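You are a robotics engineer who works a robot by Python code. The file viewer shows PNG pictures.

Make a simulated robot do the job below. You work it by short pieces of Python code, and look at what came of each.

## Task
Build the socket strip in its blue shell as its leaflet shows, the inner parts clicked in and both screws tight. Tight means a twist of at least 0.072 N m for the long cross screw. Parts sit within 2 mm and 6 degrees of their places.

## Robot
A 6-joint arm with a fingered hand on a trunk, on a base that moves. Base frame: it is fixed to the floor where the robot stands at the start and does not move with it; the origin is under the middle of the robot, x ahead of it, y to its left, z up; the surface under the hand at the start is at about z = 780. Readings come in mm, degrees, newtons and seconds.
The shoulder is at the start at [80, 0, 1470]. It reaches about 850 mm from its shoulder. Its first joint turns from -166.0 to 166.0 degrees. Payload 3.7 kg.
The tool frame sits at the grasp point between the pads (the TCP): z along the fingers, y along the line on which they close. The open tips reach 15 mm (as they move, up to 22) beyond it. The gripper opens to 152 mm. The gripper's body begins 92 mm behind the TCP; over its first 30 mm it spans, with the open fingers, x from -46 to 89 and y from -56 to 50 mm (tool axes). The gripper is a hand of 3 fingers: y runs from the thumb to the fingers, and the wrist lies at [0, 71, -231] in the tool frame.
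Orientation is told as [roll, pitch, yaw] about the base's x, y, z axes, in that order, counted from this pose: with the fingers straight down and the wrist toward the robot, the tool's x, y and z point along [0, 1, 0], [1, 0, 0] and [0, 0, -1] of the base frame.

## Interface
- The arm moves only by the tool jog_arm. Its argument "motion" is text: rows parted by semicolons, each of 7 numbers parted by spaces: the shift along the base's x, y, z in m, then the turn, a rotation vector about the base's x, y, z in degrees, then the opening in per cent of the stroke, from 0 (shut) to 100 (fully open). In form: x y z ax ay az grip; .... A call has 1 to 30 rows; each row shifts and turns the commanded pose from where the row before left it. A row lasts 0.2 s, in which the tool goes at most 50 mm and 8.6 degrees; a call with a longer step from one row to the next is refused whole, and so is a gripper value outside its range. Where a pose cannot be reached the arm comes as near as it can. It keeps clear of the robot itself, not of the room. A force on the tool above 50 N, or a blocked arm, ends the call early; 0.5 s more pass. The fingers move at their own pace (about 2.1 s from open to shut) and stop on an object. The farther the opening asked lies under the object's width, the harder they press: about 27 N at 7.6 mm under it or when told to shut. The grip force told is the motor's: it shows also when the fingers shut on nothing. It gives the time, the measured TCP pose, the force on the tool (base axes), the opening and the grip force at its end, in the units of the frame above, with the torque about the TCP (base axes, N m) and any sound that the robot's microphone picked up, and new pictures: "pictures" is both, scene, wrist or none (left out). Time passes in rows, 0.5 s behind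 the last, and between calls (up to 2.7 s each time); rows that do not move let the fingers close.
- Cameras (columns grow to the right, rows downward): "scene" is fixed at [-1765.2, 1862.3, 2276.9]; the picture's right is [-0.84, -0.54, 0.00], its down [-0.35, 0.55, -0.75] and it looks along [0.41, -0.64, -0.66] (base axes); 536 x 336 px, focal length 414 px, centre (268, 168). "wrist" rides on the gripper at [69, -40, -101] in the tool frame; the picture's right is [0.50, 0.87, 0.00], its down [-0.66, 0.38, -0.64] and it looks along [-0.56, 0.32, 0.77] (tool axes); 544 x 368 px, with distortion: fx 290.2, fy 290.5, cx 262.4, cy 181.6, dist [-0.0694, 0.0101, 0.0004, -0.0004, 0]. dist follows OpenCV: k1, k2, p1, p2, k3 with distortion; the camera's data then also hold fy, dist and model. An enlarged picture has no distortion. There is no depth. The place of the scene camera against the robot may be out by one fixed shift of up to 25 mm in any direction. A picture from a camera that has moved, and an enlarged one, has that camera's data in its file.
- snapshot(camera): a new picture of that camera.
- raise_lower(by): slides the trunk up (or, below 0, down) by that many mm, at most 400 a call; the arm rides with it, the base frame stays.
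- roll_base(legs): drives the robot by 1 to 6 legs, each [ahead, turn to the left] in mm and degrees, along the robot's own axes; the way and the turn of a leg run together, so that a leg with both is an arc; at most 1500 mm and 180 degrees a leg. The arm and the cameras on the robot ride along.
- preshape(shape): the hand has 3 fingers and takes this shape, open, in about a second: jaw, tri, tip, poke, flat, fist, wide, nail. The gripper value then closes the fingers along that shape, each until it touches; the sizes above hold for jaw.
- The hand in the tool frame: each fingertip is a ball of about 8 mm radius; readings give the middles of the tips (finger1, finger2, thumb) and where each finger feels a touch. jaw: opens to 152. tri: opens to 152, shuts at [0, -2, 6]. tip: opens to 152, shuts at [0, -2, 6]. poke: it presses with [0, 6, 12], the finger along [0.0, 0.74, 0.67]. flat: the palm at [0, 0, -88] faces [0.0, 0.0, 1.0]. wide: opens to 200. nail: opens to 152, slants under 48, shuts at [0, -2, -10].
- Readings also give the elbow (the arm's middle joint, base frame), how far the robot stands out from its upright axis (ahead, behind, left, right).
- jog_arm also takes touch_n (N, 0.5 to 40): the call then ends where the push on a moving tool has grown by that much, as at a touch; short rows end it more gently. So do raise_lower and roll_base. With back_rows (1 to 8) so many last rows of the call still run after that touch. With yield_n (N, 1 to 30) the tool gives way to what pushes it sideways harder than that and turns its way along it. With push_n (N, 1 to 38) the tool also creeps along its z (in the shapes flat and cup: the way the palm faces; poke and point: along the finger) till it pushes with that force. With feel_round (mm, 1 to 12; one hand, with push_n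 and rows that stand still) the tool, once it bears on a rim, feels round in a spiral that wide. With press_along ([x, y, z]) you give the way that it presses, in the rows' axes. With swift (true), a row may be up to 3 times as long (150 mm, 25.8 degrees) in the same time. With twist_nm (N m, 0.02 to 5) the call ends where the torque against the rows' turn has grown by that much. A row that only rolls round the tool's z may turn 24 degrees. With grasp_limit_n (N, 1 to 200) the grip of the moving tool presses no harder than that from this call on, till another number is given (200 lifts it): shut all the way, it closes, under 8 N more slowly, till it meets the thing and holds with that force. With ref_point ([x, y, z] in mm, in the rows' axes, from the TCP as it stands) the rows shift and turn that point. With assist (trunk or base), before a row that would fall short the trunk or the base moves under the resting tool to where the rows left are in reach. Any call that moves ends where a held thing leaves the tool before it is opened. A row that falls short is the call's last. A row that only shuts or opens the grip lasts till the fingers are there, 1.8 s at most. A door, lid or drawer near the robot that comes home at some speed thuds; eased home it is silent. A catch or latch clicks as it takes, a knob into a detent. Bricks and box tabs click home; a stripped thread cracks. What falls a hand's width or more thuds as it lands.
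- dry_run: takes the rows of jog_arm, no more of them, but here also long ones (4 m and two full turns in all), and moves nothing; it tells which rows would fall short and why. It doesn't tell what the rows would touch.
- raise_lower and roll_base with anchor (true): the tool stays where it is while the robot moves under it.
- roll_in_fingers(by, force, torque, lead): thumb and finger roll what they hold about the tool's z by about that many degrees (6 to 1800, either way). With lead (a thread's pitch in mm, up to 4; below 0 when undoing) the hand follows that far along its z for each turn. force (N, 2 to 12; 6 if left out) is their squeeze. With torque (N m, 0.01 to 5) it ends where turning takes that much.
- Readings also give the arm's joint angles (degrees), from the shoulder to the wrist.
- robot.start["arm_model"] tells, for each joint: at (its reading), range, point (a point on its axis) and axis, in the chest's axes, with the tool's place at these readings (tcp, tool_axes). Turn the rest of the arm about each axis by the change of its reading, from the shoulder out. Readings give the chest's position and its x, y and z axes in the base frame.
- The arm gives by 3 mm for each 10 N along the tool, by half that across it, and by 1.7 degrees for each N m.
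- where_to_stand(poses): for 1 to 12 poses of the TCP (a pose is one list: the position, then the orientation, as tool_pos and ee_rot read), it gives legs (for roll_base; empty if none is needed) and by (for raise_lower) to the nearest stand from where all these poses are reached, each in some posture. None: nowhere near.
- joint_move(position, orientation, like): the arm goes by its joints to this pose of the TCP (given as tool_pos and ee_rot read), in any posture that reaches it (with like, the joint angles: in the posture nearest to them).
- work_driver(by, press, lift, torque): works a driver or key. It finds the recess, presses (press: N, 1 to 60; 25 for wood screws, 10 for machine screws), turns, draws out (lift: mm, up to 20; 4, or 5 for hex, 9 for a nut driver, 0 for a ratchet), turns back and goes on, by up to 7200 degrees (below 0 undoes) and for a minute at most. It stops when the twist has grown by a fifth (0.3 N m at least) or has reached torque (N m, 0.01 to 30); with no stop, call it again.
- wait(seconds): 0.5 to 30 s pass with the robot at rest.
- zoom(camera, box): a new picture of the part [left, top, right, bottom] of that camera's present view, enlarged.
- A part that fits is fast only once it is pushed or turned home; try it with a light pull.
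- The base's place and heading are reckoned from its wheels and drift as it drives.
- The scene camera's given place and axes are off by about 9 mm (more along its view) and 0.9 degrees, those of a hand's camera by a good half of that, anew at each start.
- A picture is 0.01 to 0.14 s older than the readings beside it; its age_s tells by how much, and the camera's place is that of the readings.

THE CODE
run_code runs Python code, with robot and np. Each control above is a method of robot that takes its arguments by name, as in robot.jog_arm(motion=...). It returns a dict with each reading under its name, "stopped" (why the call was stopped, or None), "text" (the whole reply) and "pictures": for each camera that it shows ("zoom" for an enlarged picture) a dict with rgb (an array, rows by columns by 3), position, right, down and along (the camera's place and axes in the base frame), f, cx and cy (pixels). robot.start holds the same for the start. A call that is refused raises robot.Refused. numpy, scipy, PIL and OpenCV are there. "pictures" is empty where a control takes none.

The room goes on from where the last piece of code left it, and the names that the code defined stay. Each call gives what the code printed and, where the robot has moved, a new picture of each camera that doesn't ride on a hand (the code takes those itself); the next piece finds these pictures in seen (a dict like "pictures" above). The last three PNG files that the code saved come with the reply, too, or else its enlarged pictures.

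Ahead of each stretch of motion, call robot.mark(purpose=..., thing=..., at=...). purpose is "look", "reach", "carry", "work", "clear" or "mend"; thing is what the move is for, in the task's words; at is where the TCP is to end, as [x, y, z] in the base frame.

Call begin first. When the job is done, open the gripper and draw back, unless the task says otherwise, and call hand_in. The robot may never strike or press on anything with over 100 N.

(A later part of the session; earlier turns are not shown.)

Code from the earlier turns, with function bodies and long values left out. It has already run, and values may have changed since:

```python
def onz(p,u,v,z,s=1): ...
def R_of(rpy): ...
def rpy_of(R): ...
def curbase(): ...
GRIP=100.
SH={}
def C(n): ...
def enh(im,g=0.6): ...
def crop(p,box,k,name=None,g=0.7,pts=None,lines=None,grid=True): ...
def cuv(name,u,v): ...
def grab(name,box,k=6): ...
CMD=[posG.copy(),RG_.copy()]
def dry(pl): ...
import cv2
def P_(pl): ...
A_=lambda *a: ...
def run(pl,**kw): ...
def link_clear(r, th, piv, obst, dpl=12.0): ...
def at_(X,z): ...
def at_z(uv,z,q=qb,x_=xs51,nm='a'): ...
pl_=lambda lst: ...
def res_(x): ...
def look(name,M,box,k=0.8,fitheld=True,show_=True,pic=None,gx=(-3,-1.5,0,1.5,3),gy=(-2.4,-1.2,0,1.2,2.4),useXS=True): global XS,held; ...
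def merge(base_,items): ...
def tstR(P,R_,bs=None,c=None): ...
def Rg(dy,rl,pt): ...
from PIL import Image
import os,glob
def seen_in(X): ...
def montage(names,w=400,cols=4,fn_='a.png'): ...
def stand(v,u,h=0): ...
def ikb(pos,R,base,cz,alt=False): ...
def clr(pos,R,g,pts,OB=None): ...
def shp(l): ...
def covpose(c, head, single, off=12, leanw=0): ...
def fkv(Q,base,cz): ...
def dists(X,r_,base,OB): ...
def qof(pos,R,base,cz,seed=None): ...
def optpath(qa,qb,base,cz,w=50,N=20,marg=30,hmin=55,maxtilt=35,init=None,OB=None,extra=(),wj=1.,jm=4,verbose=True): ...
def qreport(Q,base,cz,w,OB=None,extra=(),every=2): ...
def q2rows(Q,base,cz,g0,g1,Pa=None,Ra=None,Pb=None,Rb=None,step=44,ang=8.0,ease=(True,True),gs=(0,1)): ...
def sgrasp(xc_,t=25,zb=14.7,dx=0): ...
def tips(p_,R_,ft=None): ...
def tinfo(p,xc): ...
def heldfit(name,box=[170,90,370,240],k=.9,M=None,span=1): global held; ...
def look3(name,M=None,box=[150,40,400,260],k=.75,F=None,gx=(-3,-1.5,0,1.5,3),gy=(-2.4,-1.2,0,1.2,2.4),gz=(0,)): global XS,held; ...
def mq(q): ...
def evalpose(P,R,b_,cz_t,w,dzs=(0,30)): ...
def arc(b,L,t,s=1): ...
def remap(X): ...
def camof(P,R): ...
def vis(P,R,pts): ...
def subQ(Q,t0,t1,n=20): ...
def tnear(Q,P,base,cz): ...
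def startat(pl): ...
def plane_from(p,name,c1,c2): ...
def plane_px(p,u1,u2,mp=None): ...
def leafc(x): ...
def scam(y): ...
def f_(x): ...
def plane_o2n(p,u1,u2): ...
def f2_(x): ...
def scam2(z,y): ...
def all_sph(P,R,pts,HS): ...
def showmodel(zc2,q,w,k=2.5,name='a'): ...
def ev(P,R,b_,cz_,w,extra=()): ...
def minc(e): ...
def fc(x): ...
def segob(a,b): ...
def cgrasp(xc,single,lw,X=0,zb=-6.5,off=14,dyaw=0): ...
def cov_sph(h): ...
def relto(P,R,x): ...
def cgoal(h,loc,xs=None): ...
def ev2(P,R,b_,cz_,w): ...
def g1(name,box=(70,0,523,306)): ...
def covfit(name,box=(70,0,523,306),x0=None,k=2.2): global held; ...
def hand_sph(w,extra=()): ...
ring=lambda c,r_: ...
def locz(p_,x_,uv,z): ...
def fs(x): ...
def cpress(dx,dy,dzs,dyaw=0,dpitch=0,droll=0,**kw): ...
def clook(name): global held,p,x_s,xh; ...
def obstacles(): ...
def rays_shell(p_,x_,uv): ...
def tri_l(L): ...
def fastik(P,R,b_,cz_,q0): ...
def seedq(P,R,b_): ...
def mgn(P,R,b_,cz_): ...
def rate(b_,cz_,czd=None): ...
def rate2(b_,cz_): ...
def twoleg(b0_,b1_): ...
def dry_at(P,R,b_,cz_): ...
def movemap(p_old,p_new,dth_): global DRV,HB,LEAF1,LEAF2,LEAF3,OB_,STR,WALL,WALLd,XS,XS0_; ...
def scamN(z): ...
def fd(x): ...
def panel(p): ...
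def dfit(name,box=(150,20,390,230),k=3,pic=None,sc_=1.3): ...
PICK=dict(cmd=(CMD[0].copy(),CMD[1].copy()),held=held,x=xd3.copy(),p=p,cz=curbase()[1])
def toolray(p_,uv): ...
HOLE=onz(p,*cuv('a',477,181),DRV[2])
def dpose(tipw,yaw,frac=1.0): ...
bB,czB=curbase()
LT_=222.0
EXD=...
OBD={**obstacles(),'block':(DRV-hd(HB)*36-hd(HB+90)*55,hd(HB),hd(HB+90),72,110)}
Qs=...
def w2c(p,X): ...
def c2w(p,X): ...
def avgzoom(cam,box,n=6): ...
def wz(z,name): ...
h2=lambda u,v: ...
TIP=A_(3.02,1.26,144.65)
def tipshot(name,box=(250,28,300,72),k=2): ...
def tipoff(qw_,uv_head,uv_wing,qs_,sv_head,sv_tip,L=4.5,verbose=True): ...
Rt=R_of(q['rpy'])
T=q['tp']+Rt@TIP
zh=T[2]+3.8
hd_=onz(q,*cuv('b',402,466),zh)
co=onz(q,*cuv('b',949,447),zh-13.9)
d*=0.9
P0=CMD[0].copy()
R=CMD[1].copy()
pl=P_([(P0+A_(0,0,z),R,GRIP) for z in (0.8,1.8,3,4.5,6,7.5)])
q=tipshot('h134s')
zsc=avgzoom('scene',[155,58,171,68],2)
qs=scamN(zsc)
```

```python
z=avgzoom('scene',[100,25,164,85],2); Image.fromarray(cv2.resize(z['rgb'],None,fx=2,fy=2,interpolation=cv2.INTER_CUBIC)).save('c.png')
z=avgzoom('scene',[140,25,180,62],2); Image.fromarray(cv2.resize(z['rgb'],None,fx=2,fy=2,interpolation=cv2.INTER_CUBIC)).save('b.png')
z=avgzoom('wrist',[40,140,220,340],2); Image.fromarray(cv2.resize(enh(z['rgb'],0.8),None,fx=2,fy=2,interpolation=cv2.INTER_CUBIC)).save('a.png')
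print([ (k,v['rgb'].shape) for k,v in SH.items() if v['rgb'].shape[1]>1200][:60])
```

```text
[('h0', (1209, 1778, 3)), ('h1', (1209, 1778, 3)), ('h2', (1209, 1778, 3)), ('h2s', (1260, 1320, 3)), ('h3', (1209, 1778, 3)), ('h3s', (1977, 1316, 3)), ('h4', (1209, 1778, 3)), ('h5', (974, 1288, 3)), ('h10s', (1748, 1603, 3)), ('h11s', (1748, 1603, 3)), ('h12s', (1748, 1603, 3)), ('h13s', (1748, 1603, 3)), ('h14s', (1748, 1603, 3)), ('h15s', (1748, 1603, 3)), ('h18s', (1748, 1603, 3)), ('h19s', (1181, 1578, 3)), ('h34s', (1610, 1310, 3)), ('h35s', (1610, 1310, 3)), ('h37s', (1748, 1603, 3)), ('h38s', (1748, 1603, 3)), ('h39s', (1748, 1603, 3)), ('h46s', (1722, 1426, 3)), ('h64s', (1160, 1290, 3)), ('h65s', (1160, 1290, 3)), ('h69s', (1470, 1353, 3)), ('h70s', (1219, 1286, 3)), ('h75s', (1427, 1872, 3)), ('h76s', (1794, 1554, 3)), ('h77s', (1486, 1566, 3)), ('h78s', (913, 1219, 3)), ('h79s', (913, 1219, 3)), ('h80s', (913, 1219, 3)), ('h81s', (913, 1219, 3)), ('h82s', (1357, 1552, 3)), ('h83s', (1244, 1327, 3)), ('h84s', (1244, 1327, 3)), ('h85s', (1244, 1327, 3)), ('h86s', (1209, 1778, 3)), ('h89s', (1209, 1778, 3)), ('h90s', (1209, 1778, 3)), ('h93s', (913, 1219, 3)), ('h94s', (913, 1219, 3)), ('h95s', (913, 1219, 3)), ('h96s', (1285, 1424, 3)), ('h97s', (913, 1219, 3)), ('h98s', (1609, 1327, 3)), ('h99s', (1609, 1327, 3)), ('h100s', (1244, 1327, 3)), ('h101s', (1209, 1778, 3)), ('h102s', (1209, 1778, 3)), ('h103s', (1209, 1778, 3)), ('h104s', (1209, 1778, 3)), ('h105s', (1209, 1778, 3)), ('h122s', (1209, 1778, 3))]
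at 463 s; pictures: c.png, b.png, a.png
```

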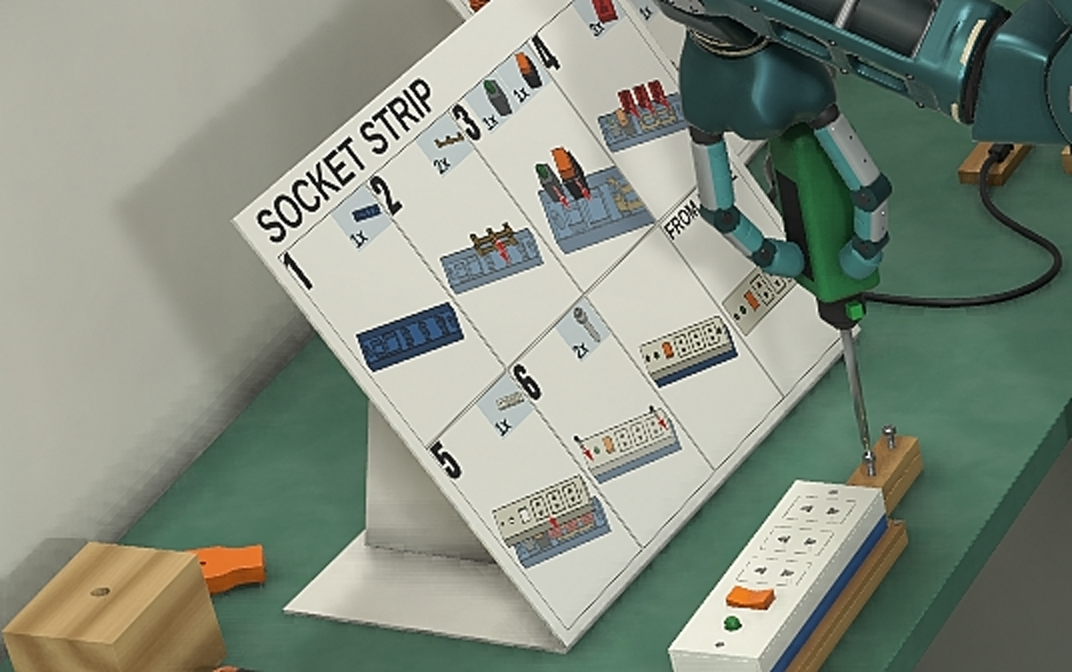

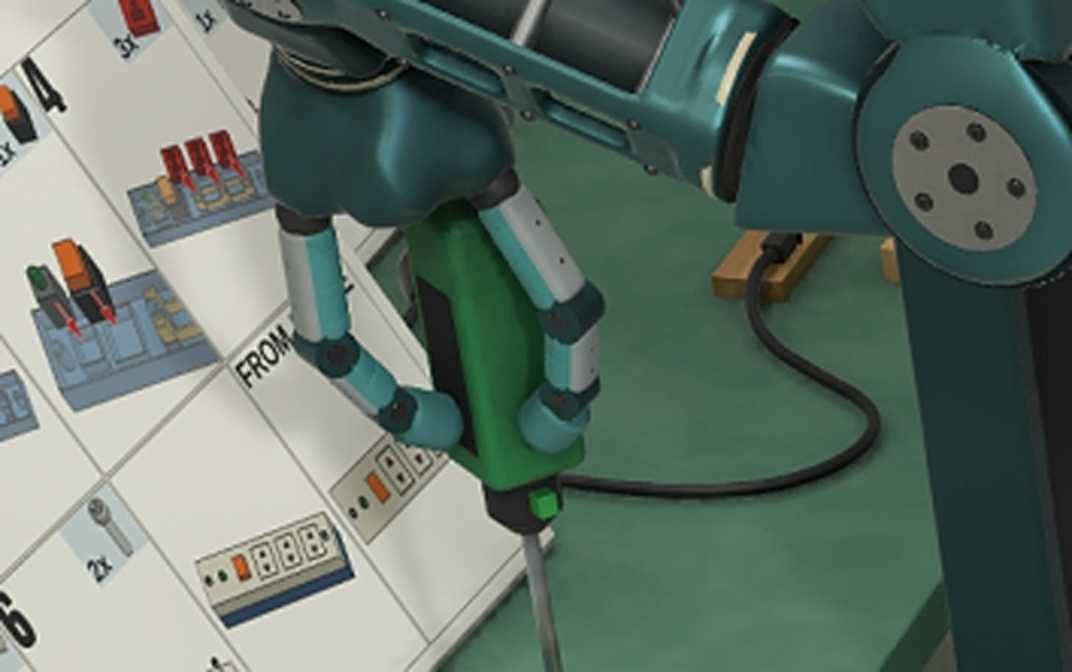

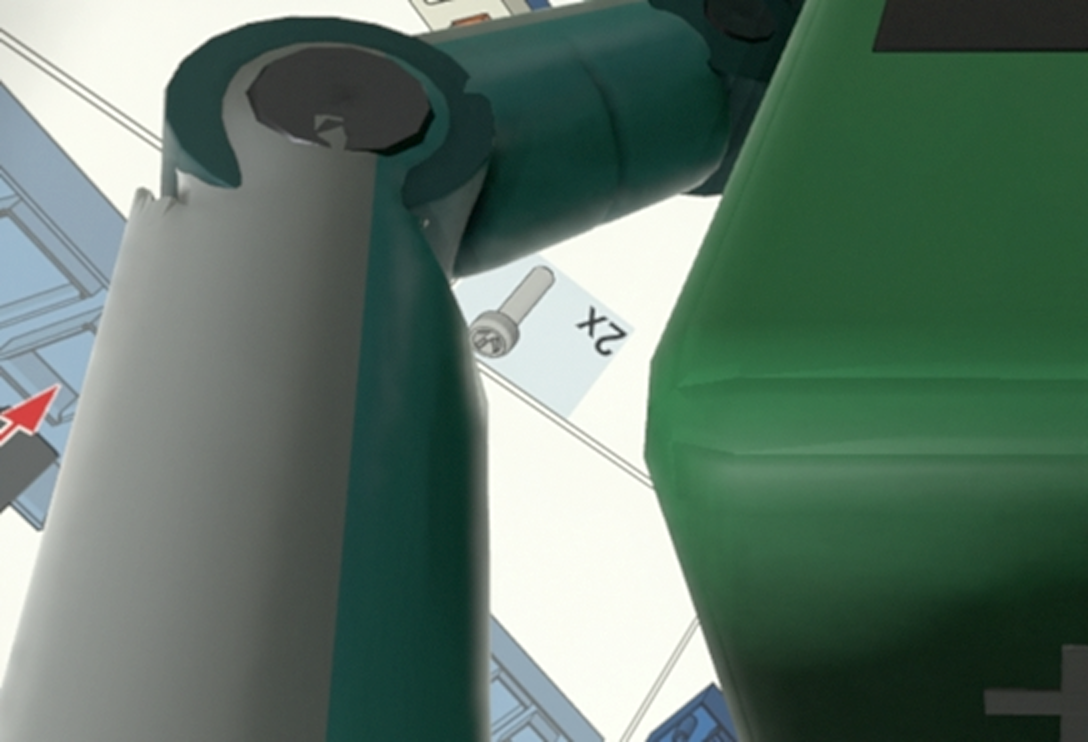

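```python
q=C('h134s'); crop(q,[100,170,400,368],3.5,'b',g=0.8); crop(qs,[180,110,380,270],5,'c',g=0.8)
tt,T,X=tipoff(q,cuv('b',338,366),cuv('b',394,500),qs,cuv('c',338,492),cuv('c',326,458))
co=onz(q,*cuv('b',960,413),X[2]-14.2); print('head-corner',(X-co).round(2),'tip-corner',(T-co).round(2))
q3=C('h133s'); crop(q3,[100,170,400,368],3.5,'b3',g=0.8); T3=q3['tp']+R_of(q3['rpy'])@TIP
print('seated head-corner',(onz(q3,*cuv('b3',403,457),T3[2]+3.6)-onz(q3,*cuv('b3',996,497),T3[2]+3.6-14.2)).round(2))
p0=C('h123s'); crop(p0,[0,0,851,629],1.4,'b3'); print('orig head-corner',(onz(p0,*cuv('b3',608,438),818.6)-onz(p0,*cuv('b3',778,447),818.6-14.2)).round(2))
os.remove('b3.png') if 'os' in globals() else None
```

```text
tip tool [  2.64   1.47 144.65] tip [324.88  32.7  819.81] head [325.95  30.66 815.23] [0.18, 0.18] head-tip [ 1.06 -2.03 -4.58] off [-0.2  0.3 -0.8]
head-corner [ 16.8  -10.39  14.2 ] tip-corner [15.73 -8.36 18.78]
seated head-corner [ 15.51 -10.01  14.2 ]
orig head-corner [16.3  -9.92 14.2 ]
at 463 s; pictures: b.png, c.png
```

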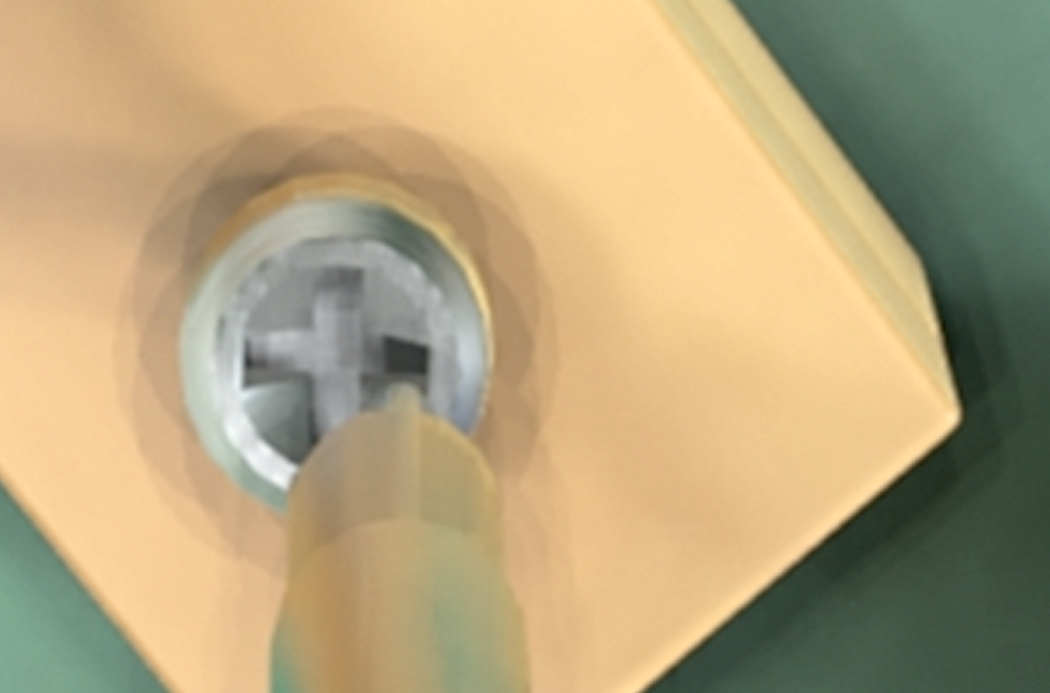

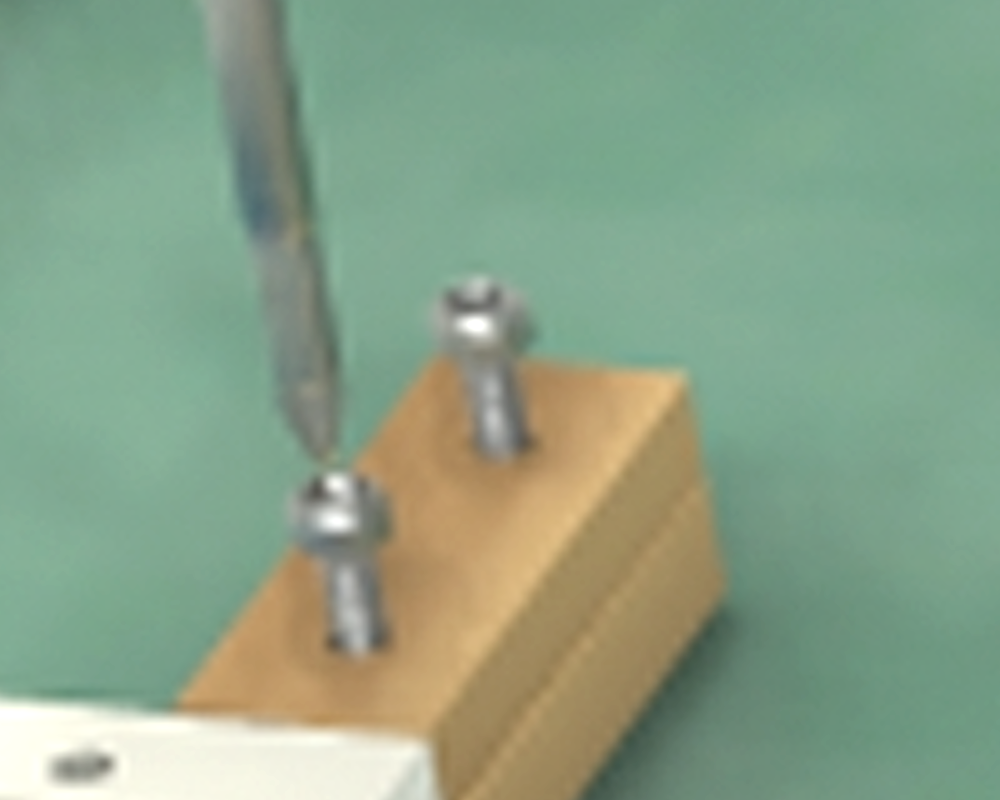

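```python
import os
TIP=A_(2.8,1.38,144.65)
P0=CMD[0].copy(); R=CMD[1].copy()
pl=P_([(P0+A_(0.7,-0.7,-1.8),R,GRIP),(P0+A_(0.7,-0.7,-3.6),R,GRIP)])
robot.mark(purpose='mend',thing='first screw onto the driver bit',at=(P0+A_(0.7,-0.7,-9)).round(1).tolist())
r=run(pl)
def both(name,wb=(100,170,400,368),sb=(180,110,380,270),sbox=(155,58,171,68)):
    global q,qs
    q=tipshot(name); crop(q,wb,3.5,'b',g=0.8)
    qs=scamN(avgzoom('scene',list(sbox),3)); crop(qs,sb,5,'c',g=0.8)
both('h135s')
```

```text
{'stopped': None, 'time_s': 463.7, 'tool_pos': [332.7, 44.5, 958.2], 'ee_rot': [4.3, 2.9, 130.1], 'force': [-0.6, -0.1, -3.4], 'ft_torque': [0.04, 0.02, -0.01], 'grip_width': 38.7, 'grip_force': 27.0, 'joint angles': [77.1, -15.0, 0.0, 123.3, -40.4, -91.4, -122.0]}
   fingertips: [[28.2, 15.5, 5.5], [-8.6, 4.9, 2.9], [-0.3, -25.8, 4.9]]
   touch: [[25.9, 12.4, 4.7], [-4.7, 3.1, 3.8], [2.2, -23.2, 4.9]]
   joints allow a turn about the tool's z of: [30.0, -40.0]
  reading-cmd vuz [-0.99 -0.1  -1.03]
at 464 s; pictures: scene, b.png, c.png
```

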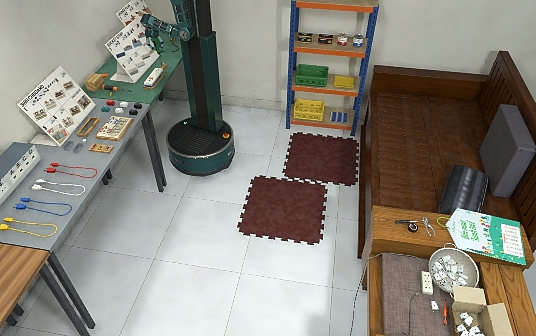

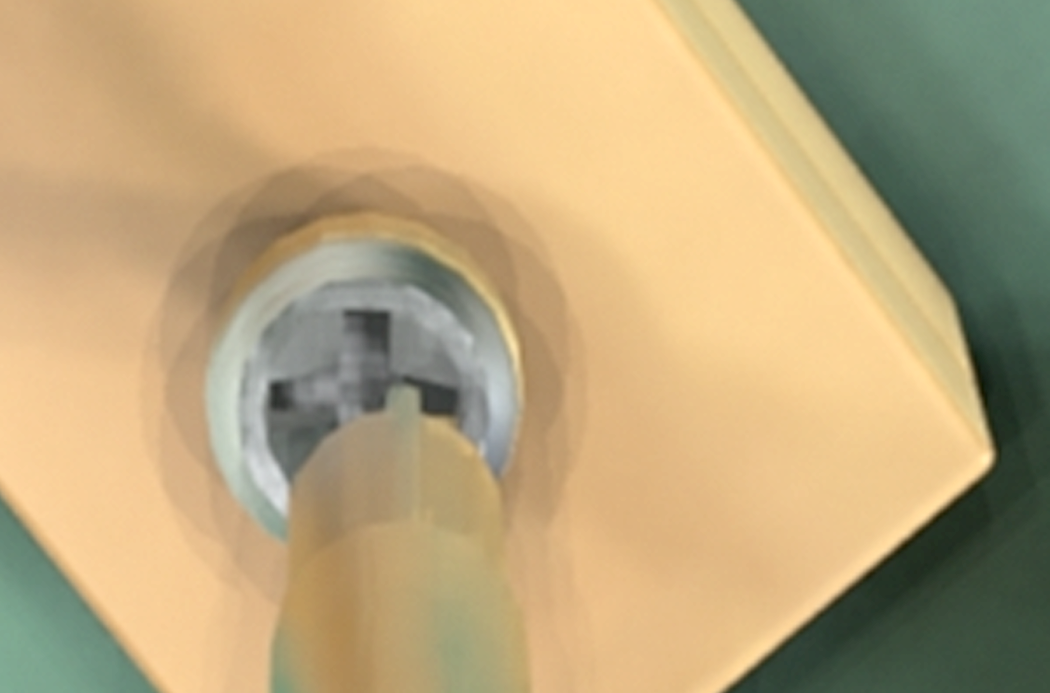

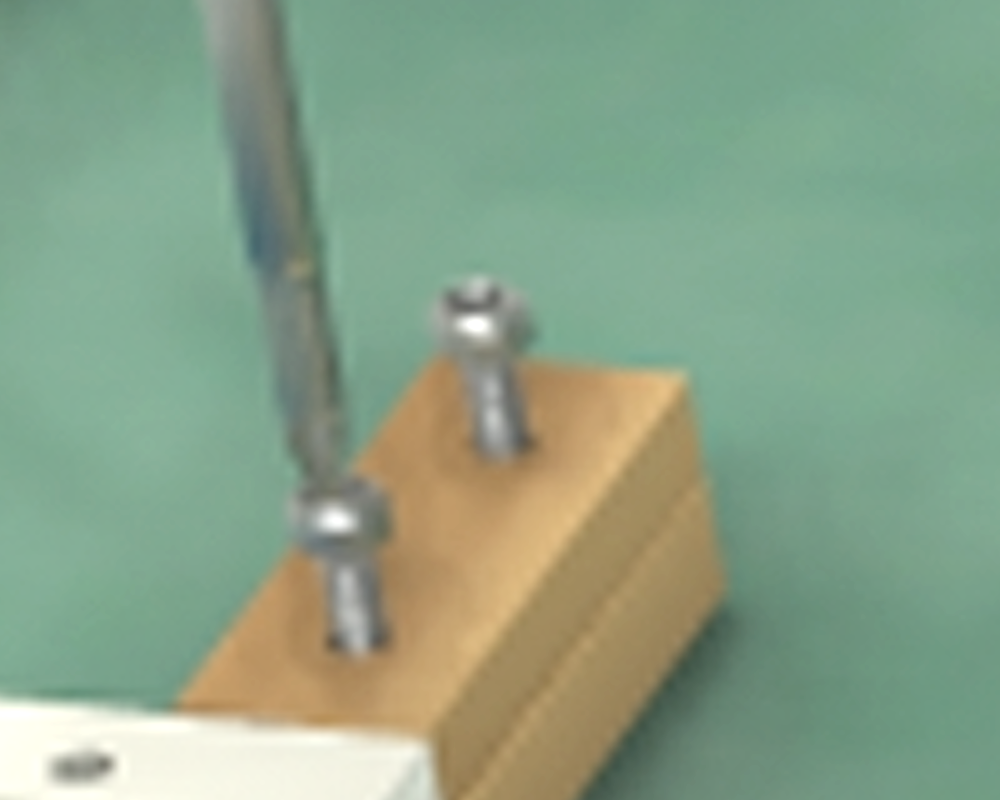

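```python
tt,T,X=tipoff(q,cuv('b',363,410),cuv('b',396,500),qs,cuv('c',338,492),cuv('c',328,499))
d=X-T; d[2]=0; d*=0.85
P0=CMD[0].copy(); R=CMD[1].copy()
pl=P_([(P0+d+A_(0,0,-z),R,GRIP) for z in (0.3,1.5,2.8,4,5,5.8,6.4,6.4,6.4,6.4)])
r=run(pl); both('h136s')
```

```text
tip tool [  2.68   1.51 144.65] tip [324.72  30.19 815.68] head [325.08  28.51 815.5 ] [0.04, 0.04] head-tip [ 0.36 -1.68 -0.17] off [-1.7 -1.5 -0.2]
{'stopped': None, 'time_s': 465.8, 'tool_pos': [333.8, 43.2, 956.6], 'ee_rot': [4.5, 2.8, 130.2], 'force': [-1.2, 0.1, 5.1], 'ft_torque': [0.0, 0.18, -0.02], 'grip_width': 38.8, 'grip_force': 27.1, 'joint angles': [77.7, -14.9, 0.0, 122.3, -40.3, -90.5, -122.0]}
   mean force: [-0.87, 0.07, 5.13]
   fingertips: [[28.2, 15.5, 5.5], [-8.6, 4.9, 2.9], [-0.3, -25.8, 4.9]]
   touch: [[25.8, 12.4, 4.6], [-4.2, 3.0, 3.4], [2.9, -23.3, 4.5]]
   joints allow a turn about the tool's z of: [40.0, -40.0]
  reading-cmd vuz [-0.21 -0.28  3.77]
at 470 s; pictures: scene, b.png, c.png
```

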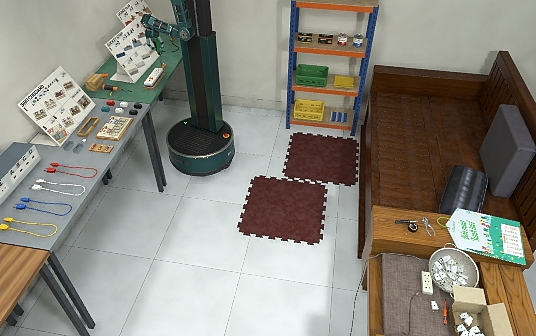

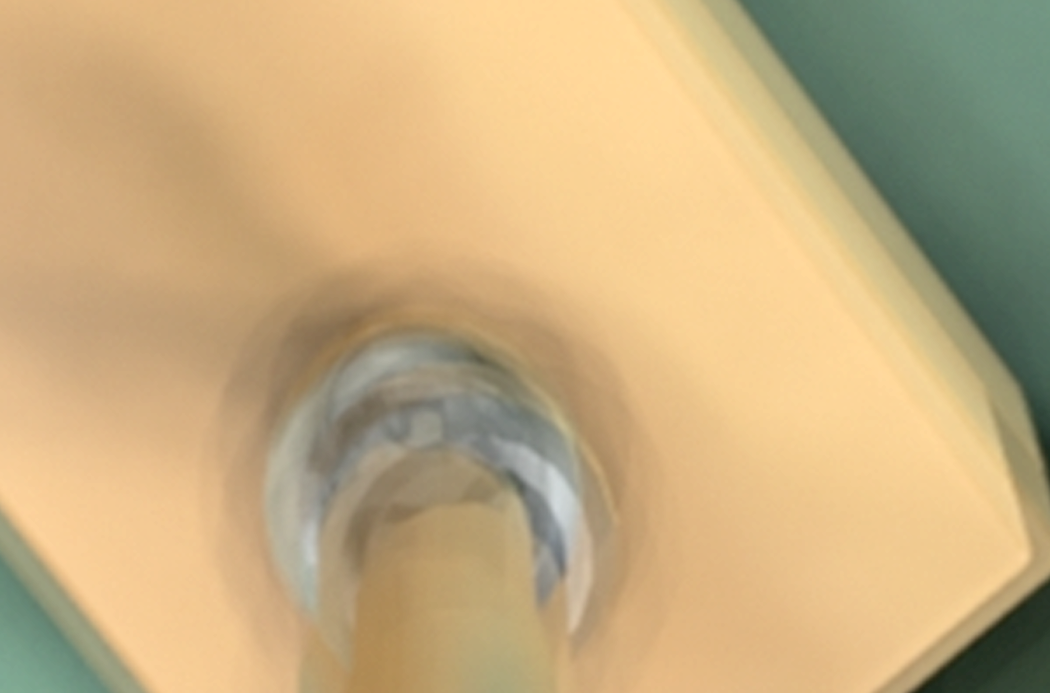

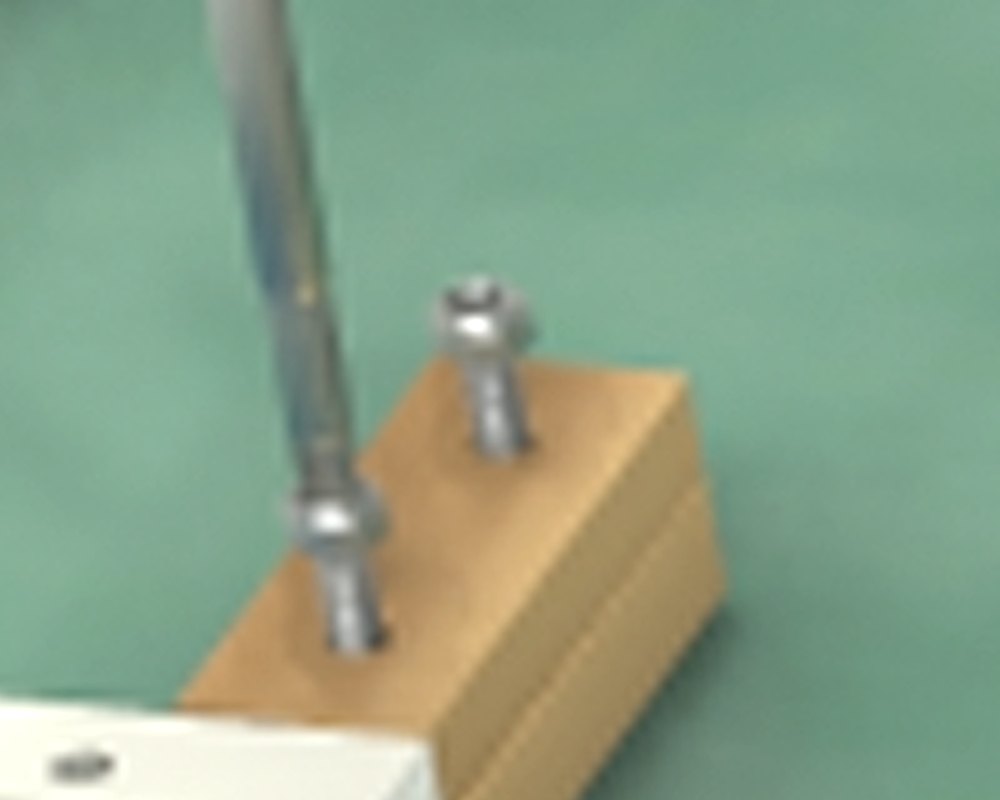

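```python
P0=CMD[0].copy(); R=CMD[1].copy()
pl=P_([(P0+A_(0,0,z),R,GRIP) for z in (1.5,2.5,2.5,2.5)])
r=run(pl); both('h137s')
```

```text
{'stopped': None, 'time_s': 475.0, 'tool_pos': [334.2, 43.3, 957.0], 'ee_rot': [4.4, 2.8, 130.1], 'force': [-0.6, 1.0, -0.2], 'ft_torque': [-0.02, -0.02, 0.01], 'grip_width': 38.6, 'grip_force': 26.9, 'joint angles': [77.7, -15.0, 0.0, 122.5, -40.3, -90.4, -122.0]}
   mean force: [0.43, -0.1, 0.62]
   fingertips: [[28.2, 15.5, 5.5], [-8.6, 4.9, 2.9], [-0.3, -25.8, 4.9]]
   touch: [[26.1, 11.9, 4.4], [-3.8, 1.8, 4.1], [2.6, -23.5, 5.2]]
   joints allow a turn about the tool's z of: [40.0, -40.0]
  reading-cmd vuz [ 0.2  -0.34  1.67]
at 475 s; pictures: scene, b.png, c.png
```

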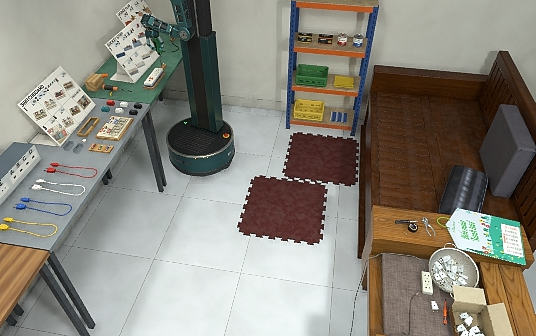

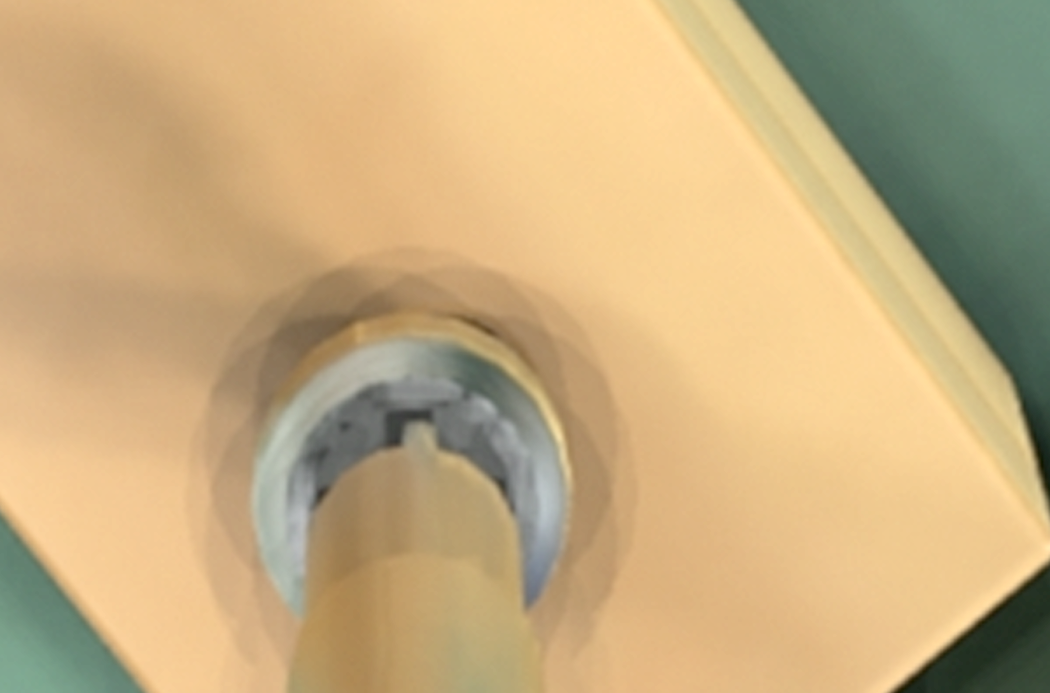

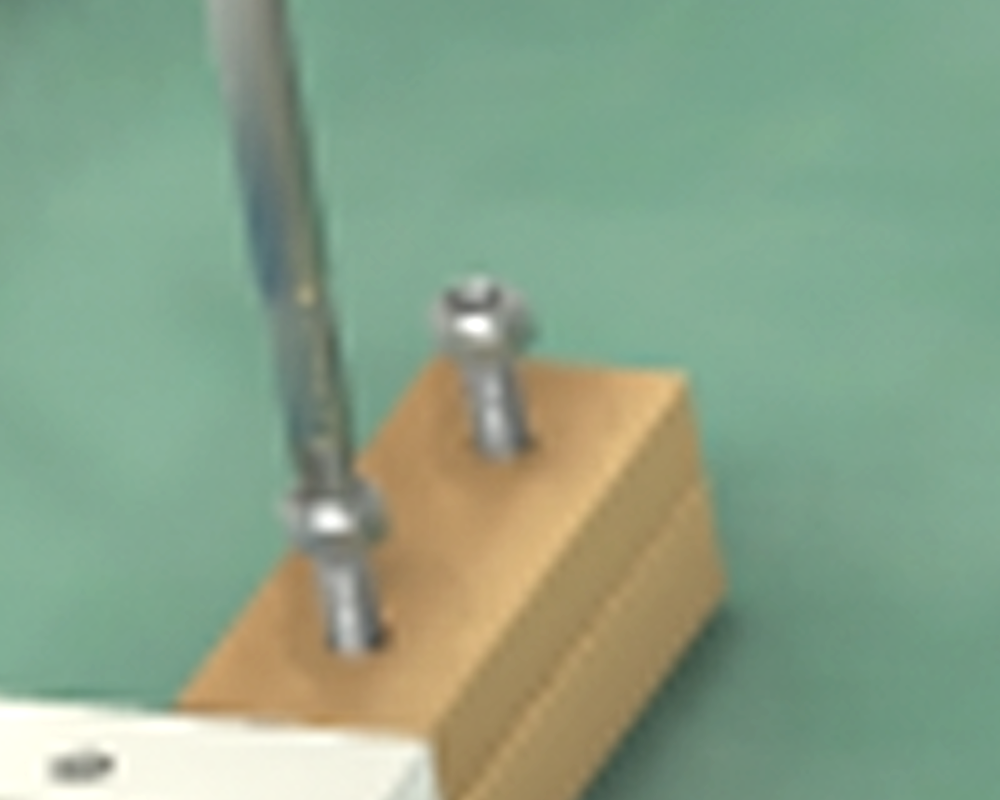

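```python
P0=CMD[0].copy(); R=CMD[1].copy(); qa=q; qsa=qs
pl=P_([(P0+A_(0,0,z),R,GRIP) for z in (0.5,1.0,1.5,2.0,2.5,3.0,3.5)])
robot.mark(purpose='carry',thing='first screw',at=(P0+A_(0,0,30)).round(1).tolist())
r=run(pl); both('h138s')
```

```text
{'stopped': None, 'time_s': 476.9, 'tool_pos': [332.9, 41.7, 959.7], 'ee_rot': [4.3, 2.9, 130.3], 'force': [0.3, -0.5, -3.2], 'ft_torque': [0.05, -0.03, -0.04], 'grip_width': 38.5, 'grip_force': 27.3, 'joint angles': [78.0, -15.1, 0.0, 123.3, -40.2, -90.8, -122.6]}
   fingertips: [[28.2, 15.5, 5.5], [-8.6, 4.9, 2.9], [-0.3, -25.8, 4.9]]
   touch: [[25.5, 12.6, 4.3], [-4.6, 1.9, 4.2], [1.2, -22.3, 4.7]]
   joints allow a turn about the tool's z of: [30.0, -40.0]
  reading-cmd vuz [-1.61 -1.32  0.87]
at 477 s; pictures: scene, b.png, c.png
```

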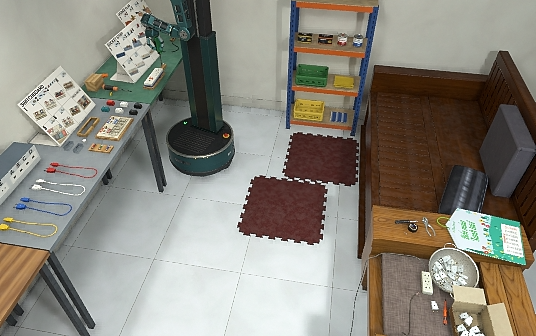

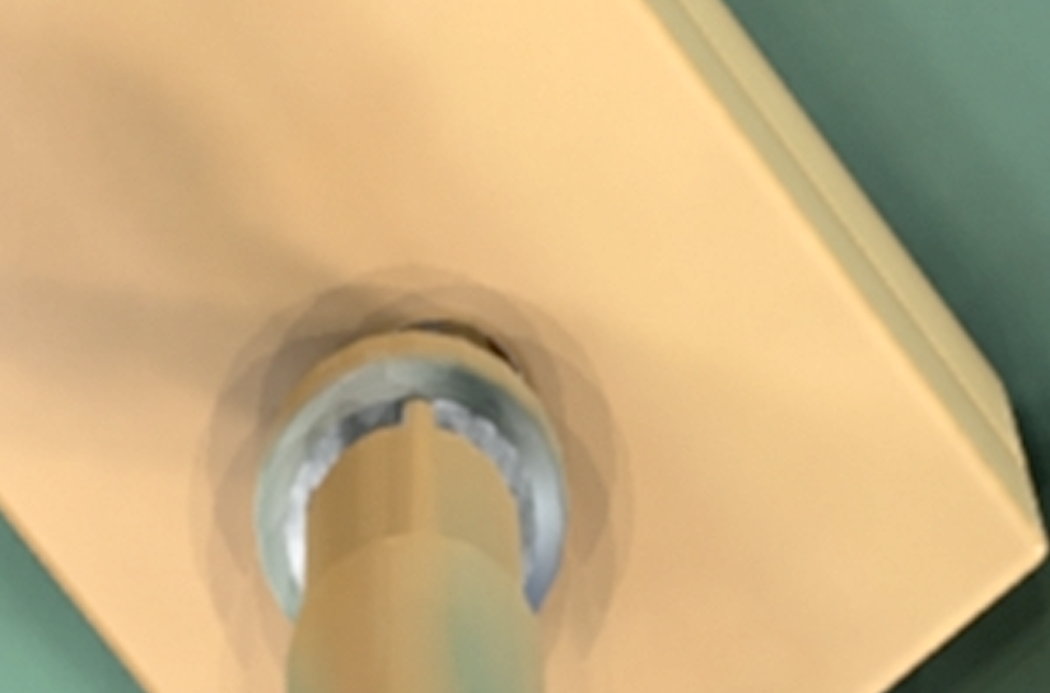

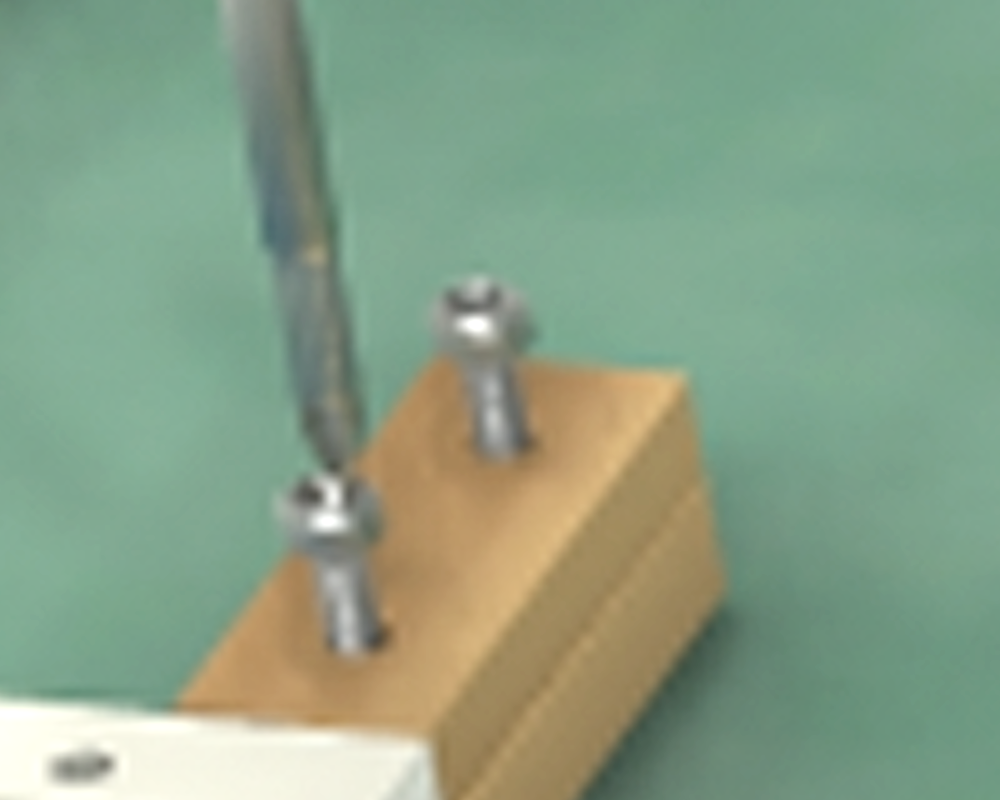

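```python
tt,T,X=tipoff(q,cuv('b',410,532),cuv('b',415,515),qs,cuv('c',327,492),cuv('c',340,478))
co=onz(q,*cuv('b',1047,550),X[2]-14.2); print('head-corner',(X-co).round(2),'tip-corner',(T-co).round(2))
p,x,h=dfit('h139s'); print(h[0]-h[1][:,2]*LT_)
```

```text
tip tool [  2.61   2.2  144.65] tip [326.91  29.   816.45] head [327.47  30.47 815.61] [0.1, 0.1] head-tip [ 0.56  1.47 -0.84] off [-0.2 -0.1 -0.1]
head-corner [ 17.22 -10.2   14.2 ] tip-corner [ 16.66 -11.67  15.04]
h139s (647, 747, 3) 4 tiles axes spread 0.0
fit [326.02, 25.86, 1039.53, -109.47, 0.0, 0.49] n 254 / 254 rms 0.07 sd [0.1, 0.11, 0.17, 0.27, 0.07, 0.08]
driver in tool: top [ 21.67 -11.44 -77.22] axis [-0.08  0.06  1.  ] X [ 0.86 -0.51  0.1 ]
[  3.73   1.28 143.69]
at 477 s; pictures: a.png
```

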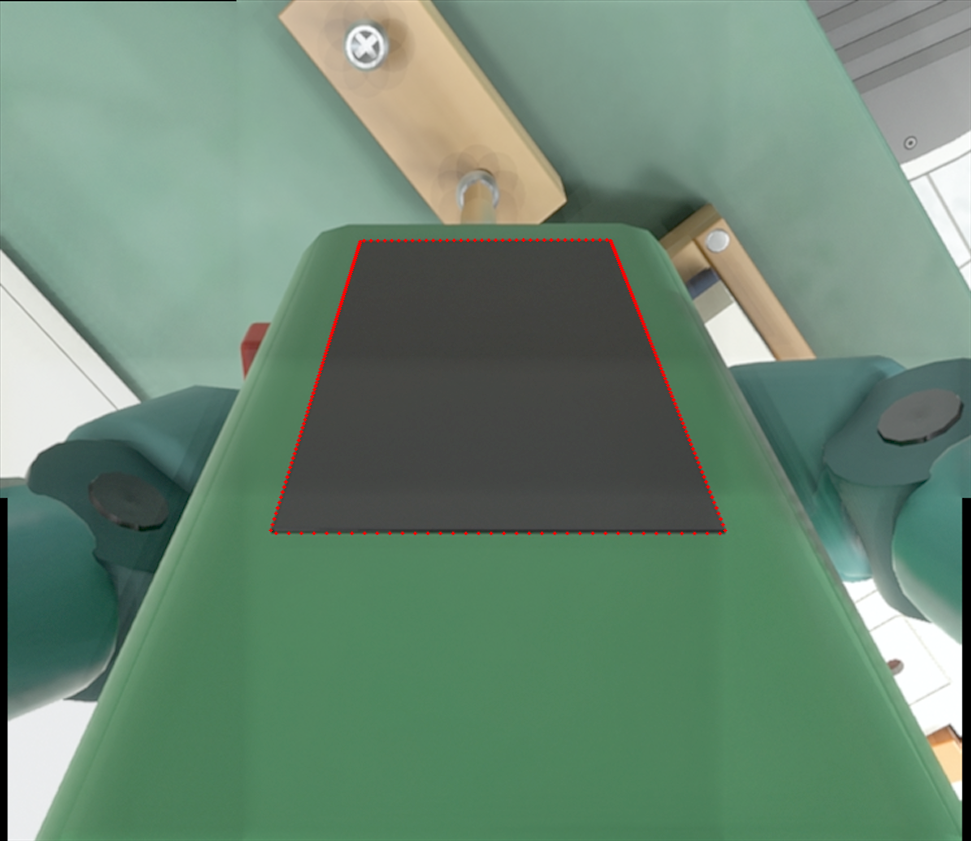

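```python
print(EXD, type(OBD), list(OBD.keys()) if hasattr(OBD,'keys') else len(OBD)); print(HOLE, PICK.keys(), PICK['cmd'][0], rpy_of(PICK['cmd'][1])); print(bB,czB,curbase())
print(Qs[[0,5,10,15,-1]].round(1))
TIP=A_(2.65,2.1,144.65); axd=(-h[1][:,2]).copy()
for yaw in (160,165,169.6,175):
    P,R=dpose(HOLE+A_(0,0,40),yaw); print(yaw,P.round(1),rpy_of(R).round(1),ev(P,R,bB,czB,32,EXD))
```

```text
[('db25', array([ 15.38,  -7.41, -52.62]), 28), ('db55', array([ 14.2 ,  -6.44, -22.66]), 28), ('db85', array([13.03, -5.47,  7.31]), 28), ('bar', array([11.75, -4.41, 40.26]), 28), ('bit150', array([10.5 , -3.38, 72.22]), 5), ('bit170', array([ 9.72, -2.73, 92.2 ]), 5), ('bit190', array([  8.94,  -2.09, 112.17]), 5), ('bit205', array([  8.35,  -1.6 , 127.15]), 5), ('bit218', array([  7.84,  -1.18, 140.13]), 5)] <class 'dict'> ['leaf1', 'leaf2', 'leaf3', 'wall', 'strut0', 'strut1', 'block']
[562.93 432.04 853.44] dict_keys(['cmd', 'held', 'x', 'p', 'cz']) [560.1  442.56 933.91] [  0.17  -0.19 169.6 ]
(np.float64(101.91929999999999), np.float64(-17.20624), np.float64(93.9851975170259)) 1475.8 ((np.float64(101.01956), np.float64(-17.90624), np.float64(93.97948185617773)), np.float64(1475.1))
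[[  49.1   53.6   37.4  -34.2  -69.6 -118.7]
 [  47.    36.7   72.6  -32.6  -93.8 -121.9]
 [  50.3   19.4  103.4  -32.9 -109.5 -125.1]
 [  62.7    1.2  125.8  -37.6 -109.2 -129.2]
 [  79.6  -14.8  130.2  -38.   -94.8 -126.7]]
160 [ 562.   447.6 1037.3] [  4.6   3.3 160.1] ([46, 64, 14, -45, -67, -100], 9.6, {'wall': (37, 'thB')})
165 [ 560.7  447.5 1037.3] [  4.6   3.3 165.1] ([46, 64, 14, -44, -65, -104], 4.4, {'wall': (37, 'thB')})
169.6 [ 559.4  447.3 1037.3] [  4.6   3.3 169.7] ([47, 61, 19, -43, -64, -110], 0.0, {'wall': (36, 'thm')})
175 [ 558.   446.9 1037.3] [  4.6   3.3 175.1] ([47, 55, 33, -39, -67, -120], 0.0, {'wall': (36, 'thm')})
at 477 s; pictures: none, as the robot has not moved
```

```python
top=h[0]; EXD=[(n,top+axd*d,r_) for n,d,r_ in(('db25',25,28),('db55',55,28),('db85',85,28),('bar',118,28),('bit150',150,5),('bit170',170,5),('bit190',190,5),('bit205',205,5),('bit218',218,5))]
Ph,Rh=dpose(HOLE+A_(0,0,58),172); print(ev(Ph,Rh,bB,czB,32,EXD))
Pa=CMD[0]+A_(0,0,22); Ra=CMD[1].copy()
qa=qof(Pa,Ra,bB,czB,seed=[77,-15,127,-40,-94,-124]); qb=qof(Ph,Rh,bB,czB,seed=Qs[0]); print(qa.round(),qb.round())
Qb=optpath(qa,qb,bB,czB,w=(32,13,28),N=20,marg=40,hmin=85,maxtilt=14,init=Qs[::-1][1:-1],OB=OBD,extra=EXD)
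pl=q2rows(Qb,bB,czB,GRIP,GRIP,step=36,ang=6.5,ease=(False,True))
pl=P_([(CMD[0]+A_(0,0,7),Ra,GRIP)]+pl); print(len(pl),pl[2][0],Pa,pl[-1][0],Ph); dry(pl)
print([ (p_[0]+p_[1]@TIP).round().tolist() for p_ in pl])
```

```text
([47, 56, 35, -39, -71, -120], 0.0, {'wall': (36, 'thm')})
[  78.  -14.  127.  -40.  -94. -126.] [  47.   56.   35.  -39.  -71. -120.]
cost 1426
  [325, -86, 981] [4, 3, 130] [78, -14, 127, -40, -94, -126] {'table': (55, 'bit218')}
  [356, -61, 1024] [4, 4, 135] [71, -8, 131, -43, -103, -131] {}
  [390, -22, 1034] [5, 2, 140] [64, -1, 128, -43, -108, -133] {}
  [423, 23, 1036] [6, -1, 146] [58, 6, 120, -41, -110, -132] {}
  [455, 71, 1037] [7, -4, 151] [53, 13, 112, -39, -111, -131] {}
  [485, 117, 1041] [8, -6, 155] [49, 20, 101, -37, -111, -130] {'leaf1': (43, 'bit218')}
  [520, 155, 1045] [8, -6, 158] [46, 28, 90, -36, -107, -128] {'leaf1': (42, 'bar')}
  [562, 179, 1047] [8, -4, 161] [45, 35, 77, -36, -100, -126] {'leaf1': (41, 'bar')}
  [606, 191, 1048] [7, -2, 165] [45, 42, 63, -37, -92, -124] {}
  [648, 198, 1051] [6, 1, 168] [46, 49, 49, -38, -82, -122] {}
  [687, 202, 1055] [5, 3, 172] [47, 56, 35, -39, -71, -120] {'wall': (35, 'thm')}
18 [333.89  43.54 980.83] [333.89  43.54 980.83] [ 558.8   447.1  1055.29] [ 558.8   447.1  1055.29]
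every row is in reach
[[327.0, 31.0, 815.0], [327.0, 31.0, 822.0], [327.0, 31.0, 837.0], [340.0, 44.0, 866.0], [351.0, 73.0, 883.0], [359.0, 107.0, 890.0], [365.0, 142.0, 892.0], [370.0, 177.0, 893.0], [373.0, 212.0, 894.0], [376.0, 246.0, 896.0], [380.0, 279.0, 899.0], [390.0, 311.0, 902.0], [410.0, 340.0, 904.0], [437.0, 365.0, 905.0], [470.0, 386.0, 905.0], [506.0, 404.0, 906.0], [544.0, 422.0, 909.0], [563.0, 432.0, 911.0]]
at 477 s; pictures: scene
```

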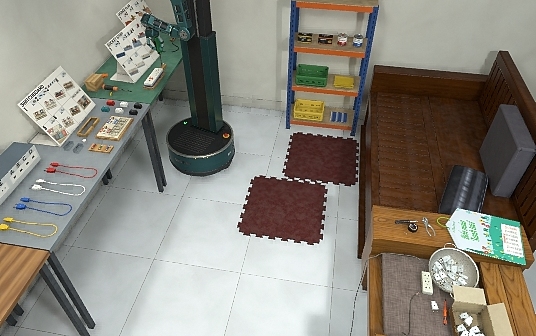

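```python
robot.mark(purpose='mend',thing='electric screwdriver back to its block, to set the screws by hand',at=(Ph-A_(0,0,122)).round(1).tolist())
r=run(pl)
q=grab('h140s',[225,0,315,70],6); crop(q,[0,0,q['rgb'].shape[1],q['rgb'].shape[0]],2,'b',pts=[c2w(q,HOLE),c2w(q,CMD[0]+CMD[1]@(TIP-6.3*axd))])
qs=scamN(avgzoom('scene',[78,44,118,84],2)); crop(qs,[0,0,536,336],2,'c',g=0.8,pts=[HOLE,CMD[0]+CMD[1]@TIP]);
```

```text
{'stopped': None, 'time_s': 480.8, 'tool_pos': [558.3, 445.4, 1055.2], 'ee_rot': [4.7, 2.8, 171.9], 'force': [-0.3, -0.5, -4.1], 'ft_torque': [0.02, 0.02, 0.01], 'grip_width': 38.5, 'grip_force': 26.7, 'joint angles': [46.5, 56.5, 0.0, 33.6, -39.2, -70.7, -119.1]}
   fingertips: [[28.2, 15.5, 5.5], [-7.7, 4.7, 3.1], [-0.3, -25.8, 4.9]]
   touch: [[24.1, 12.2, 4.9], [-3.4, 2.0, 4.2], [2.1, -23.5, 4.4]]
   joints allow a turn about the tool's z of: [10.0, -40.0]
  reading-cmd vuz [-1.11 -1.38 -0.09]
h140s (442, 575, 3) 2 tiles axes spread 0.0
at 481 s; pictures: scene, b.png, c.png
```

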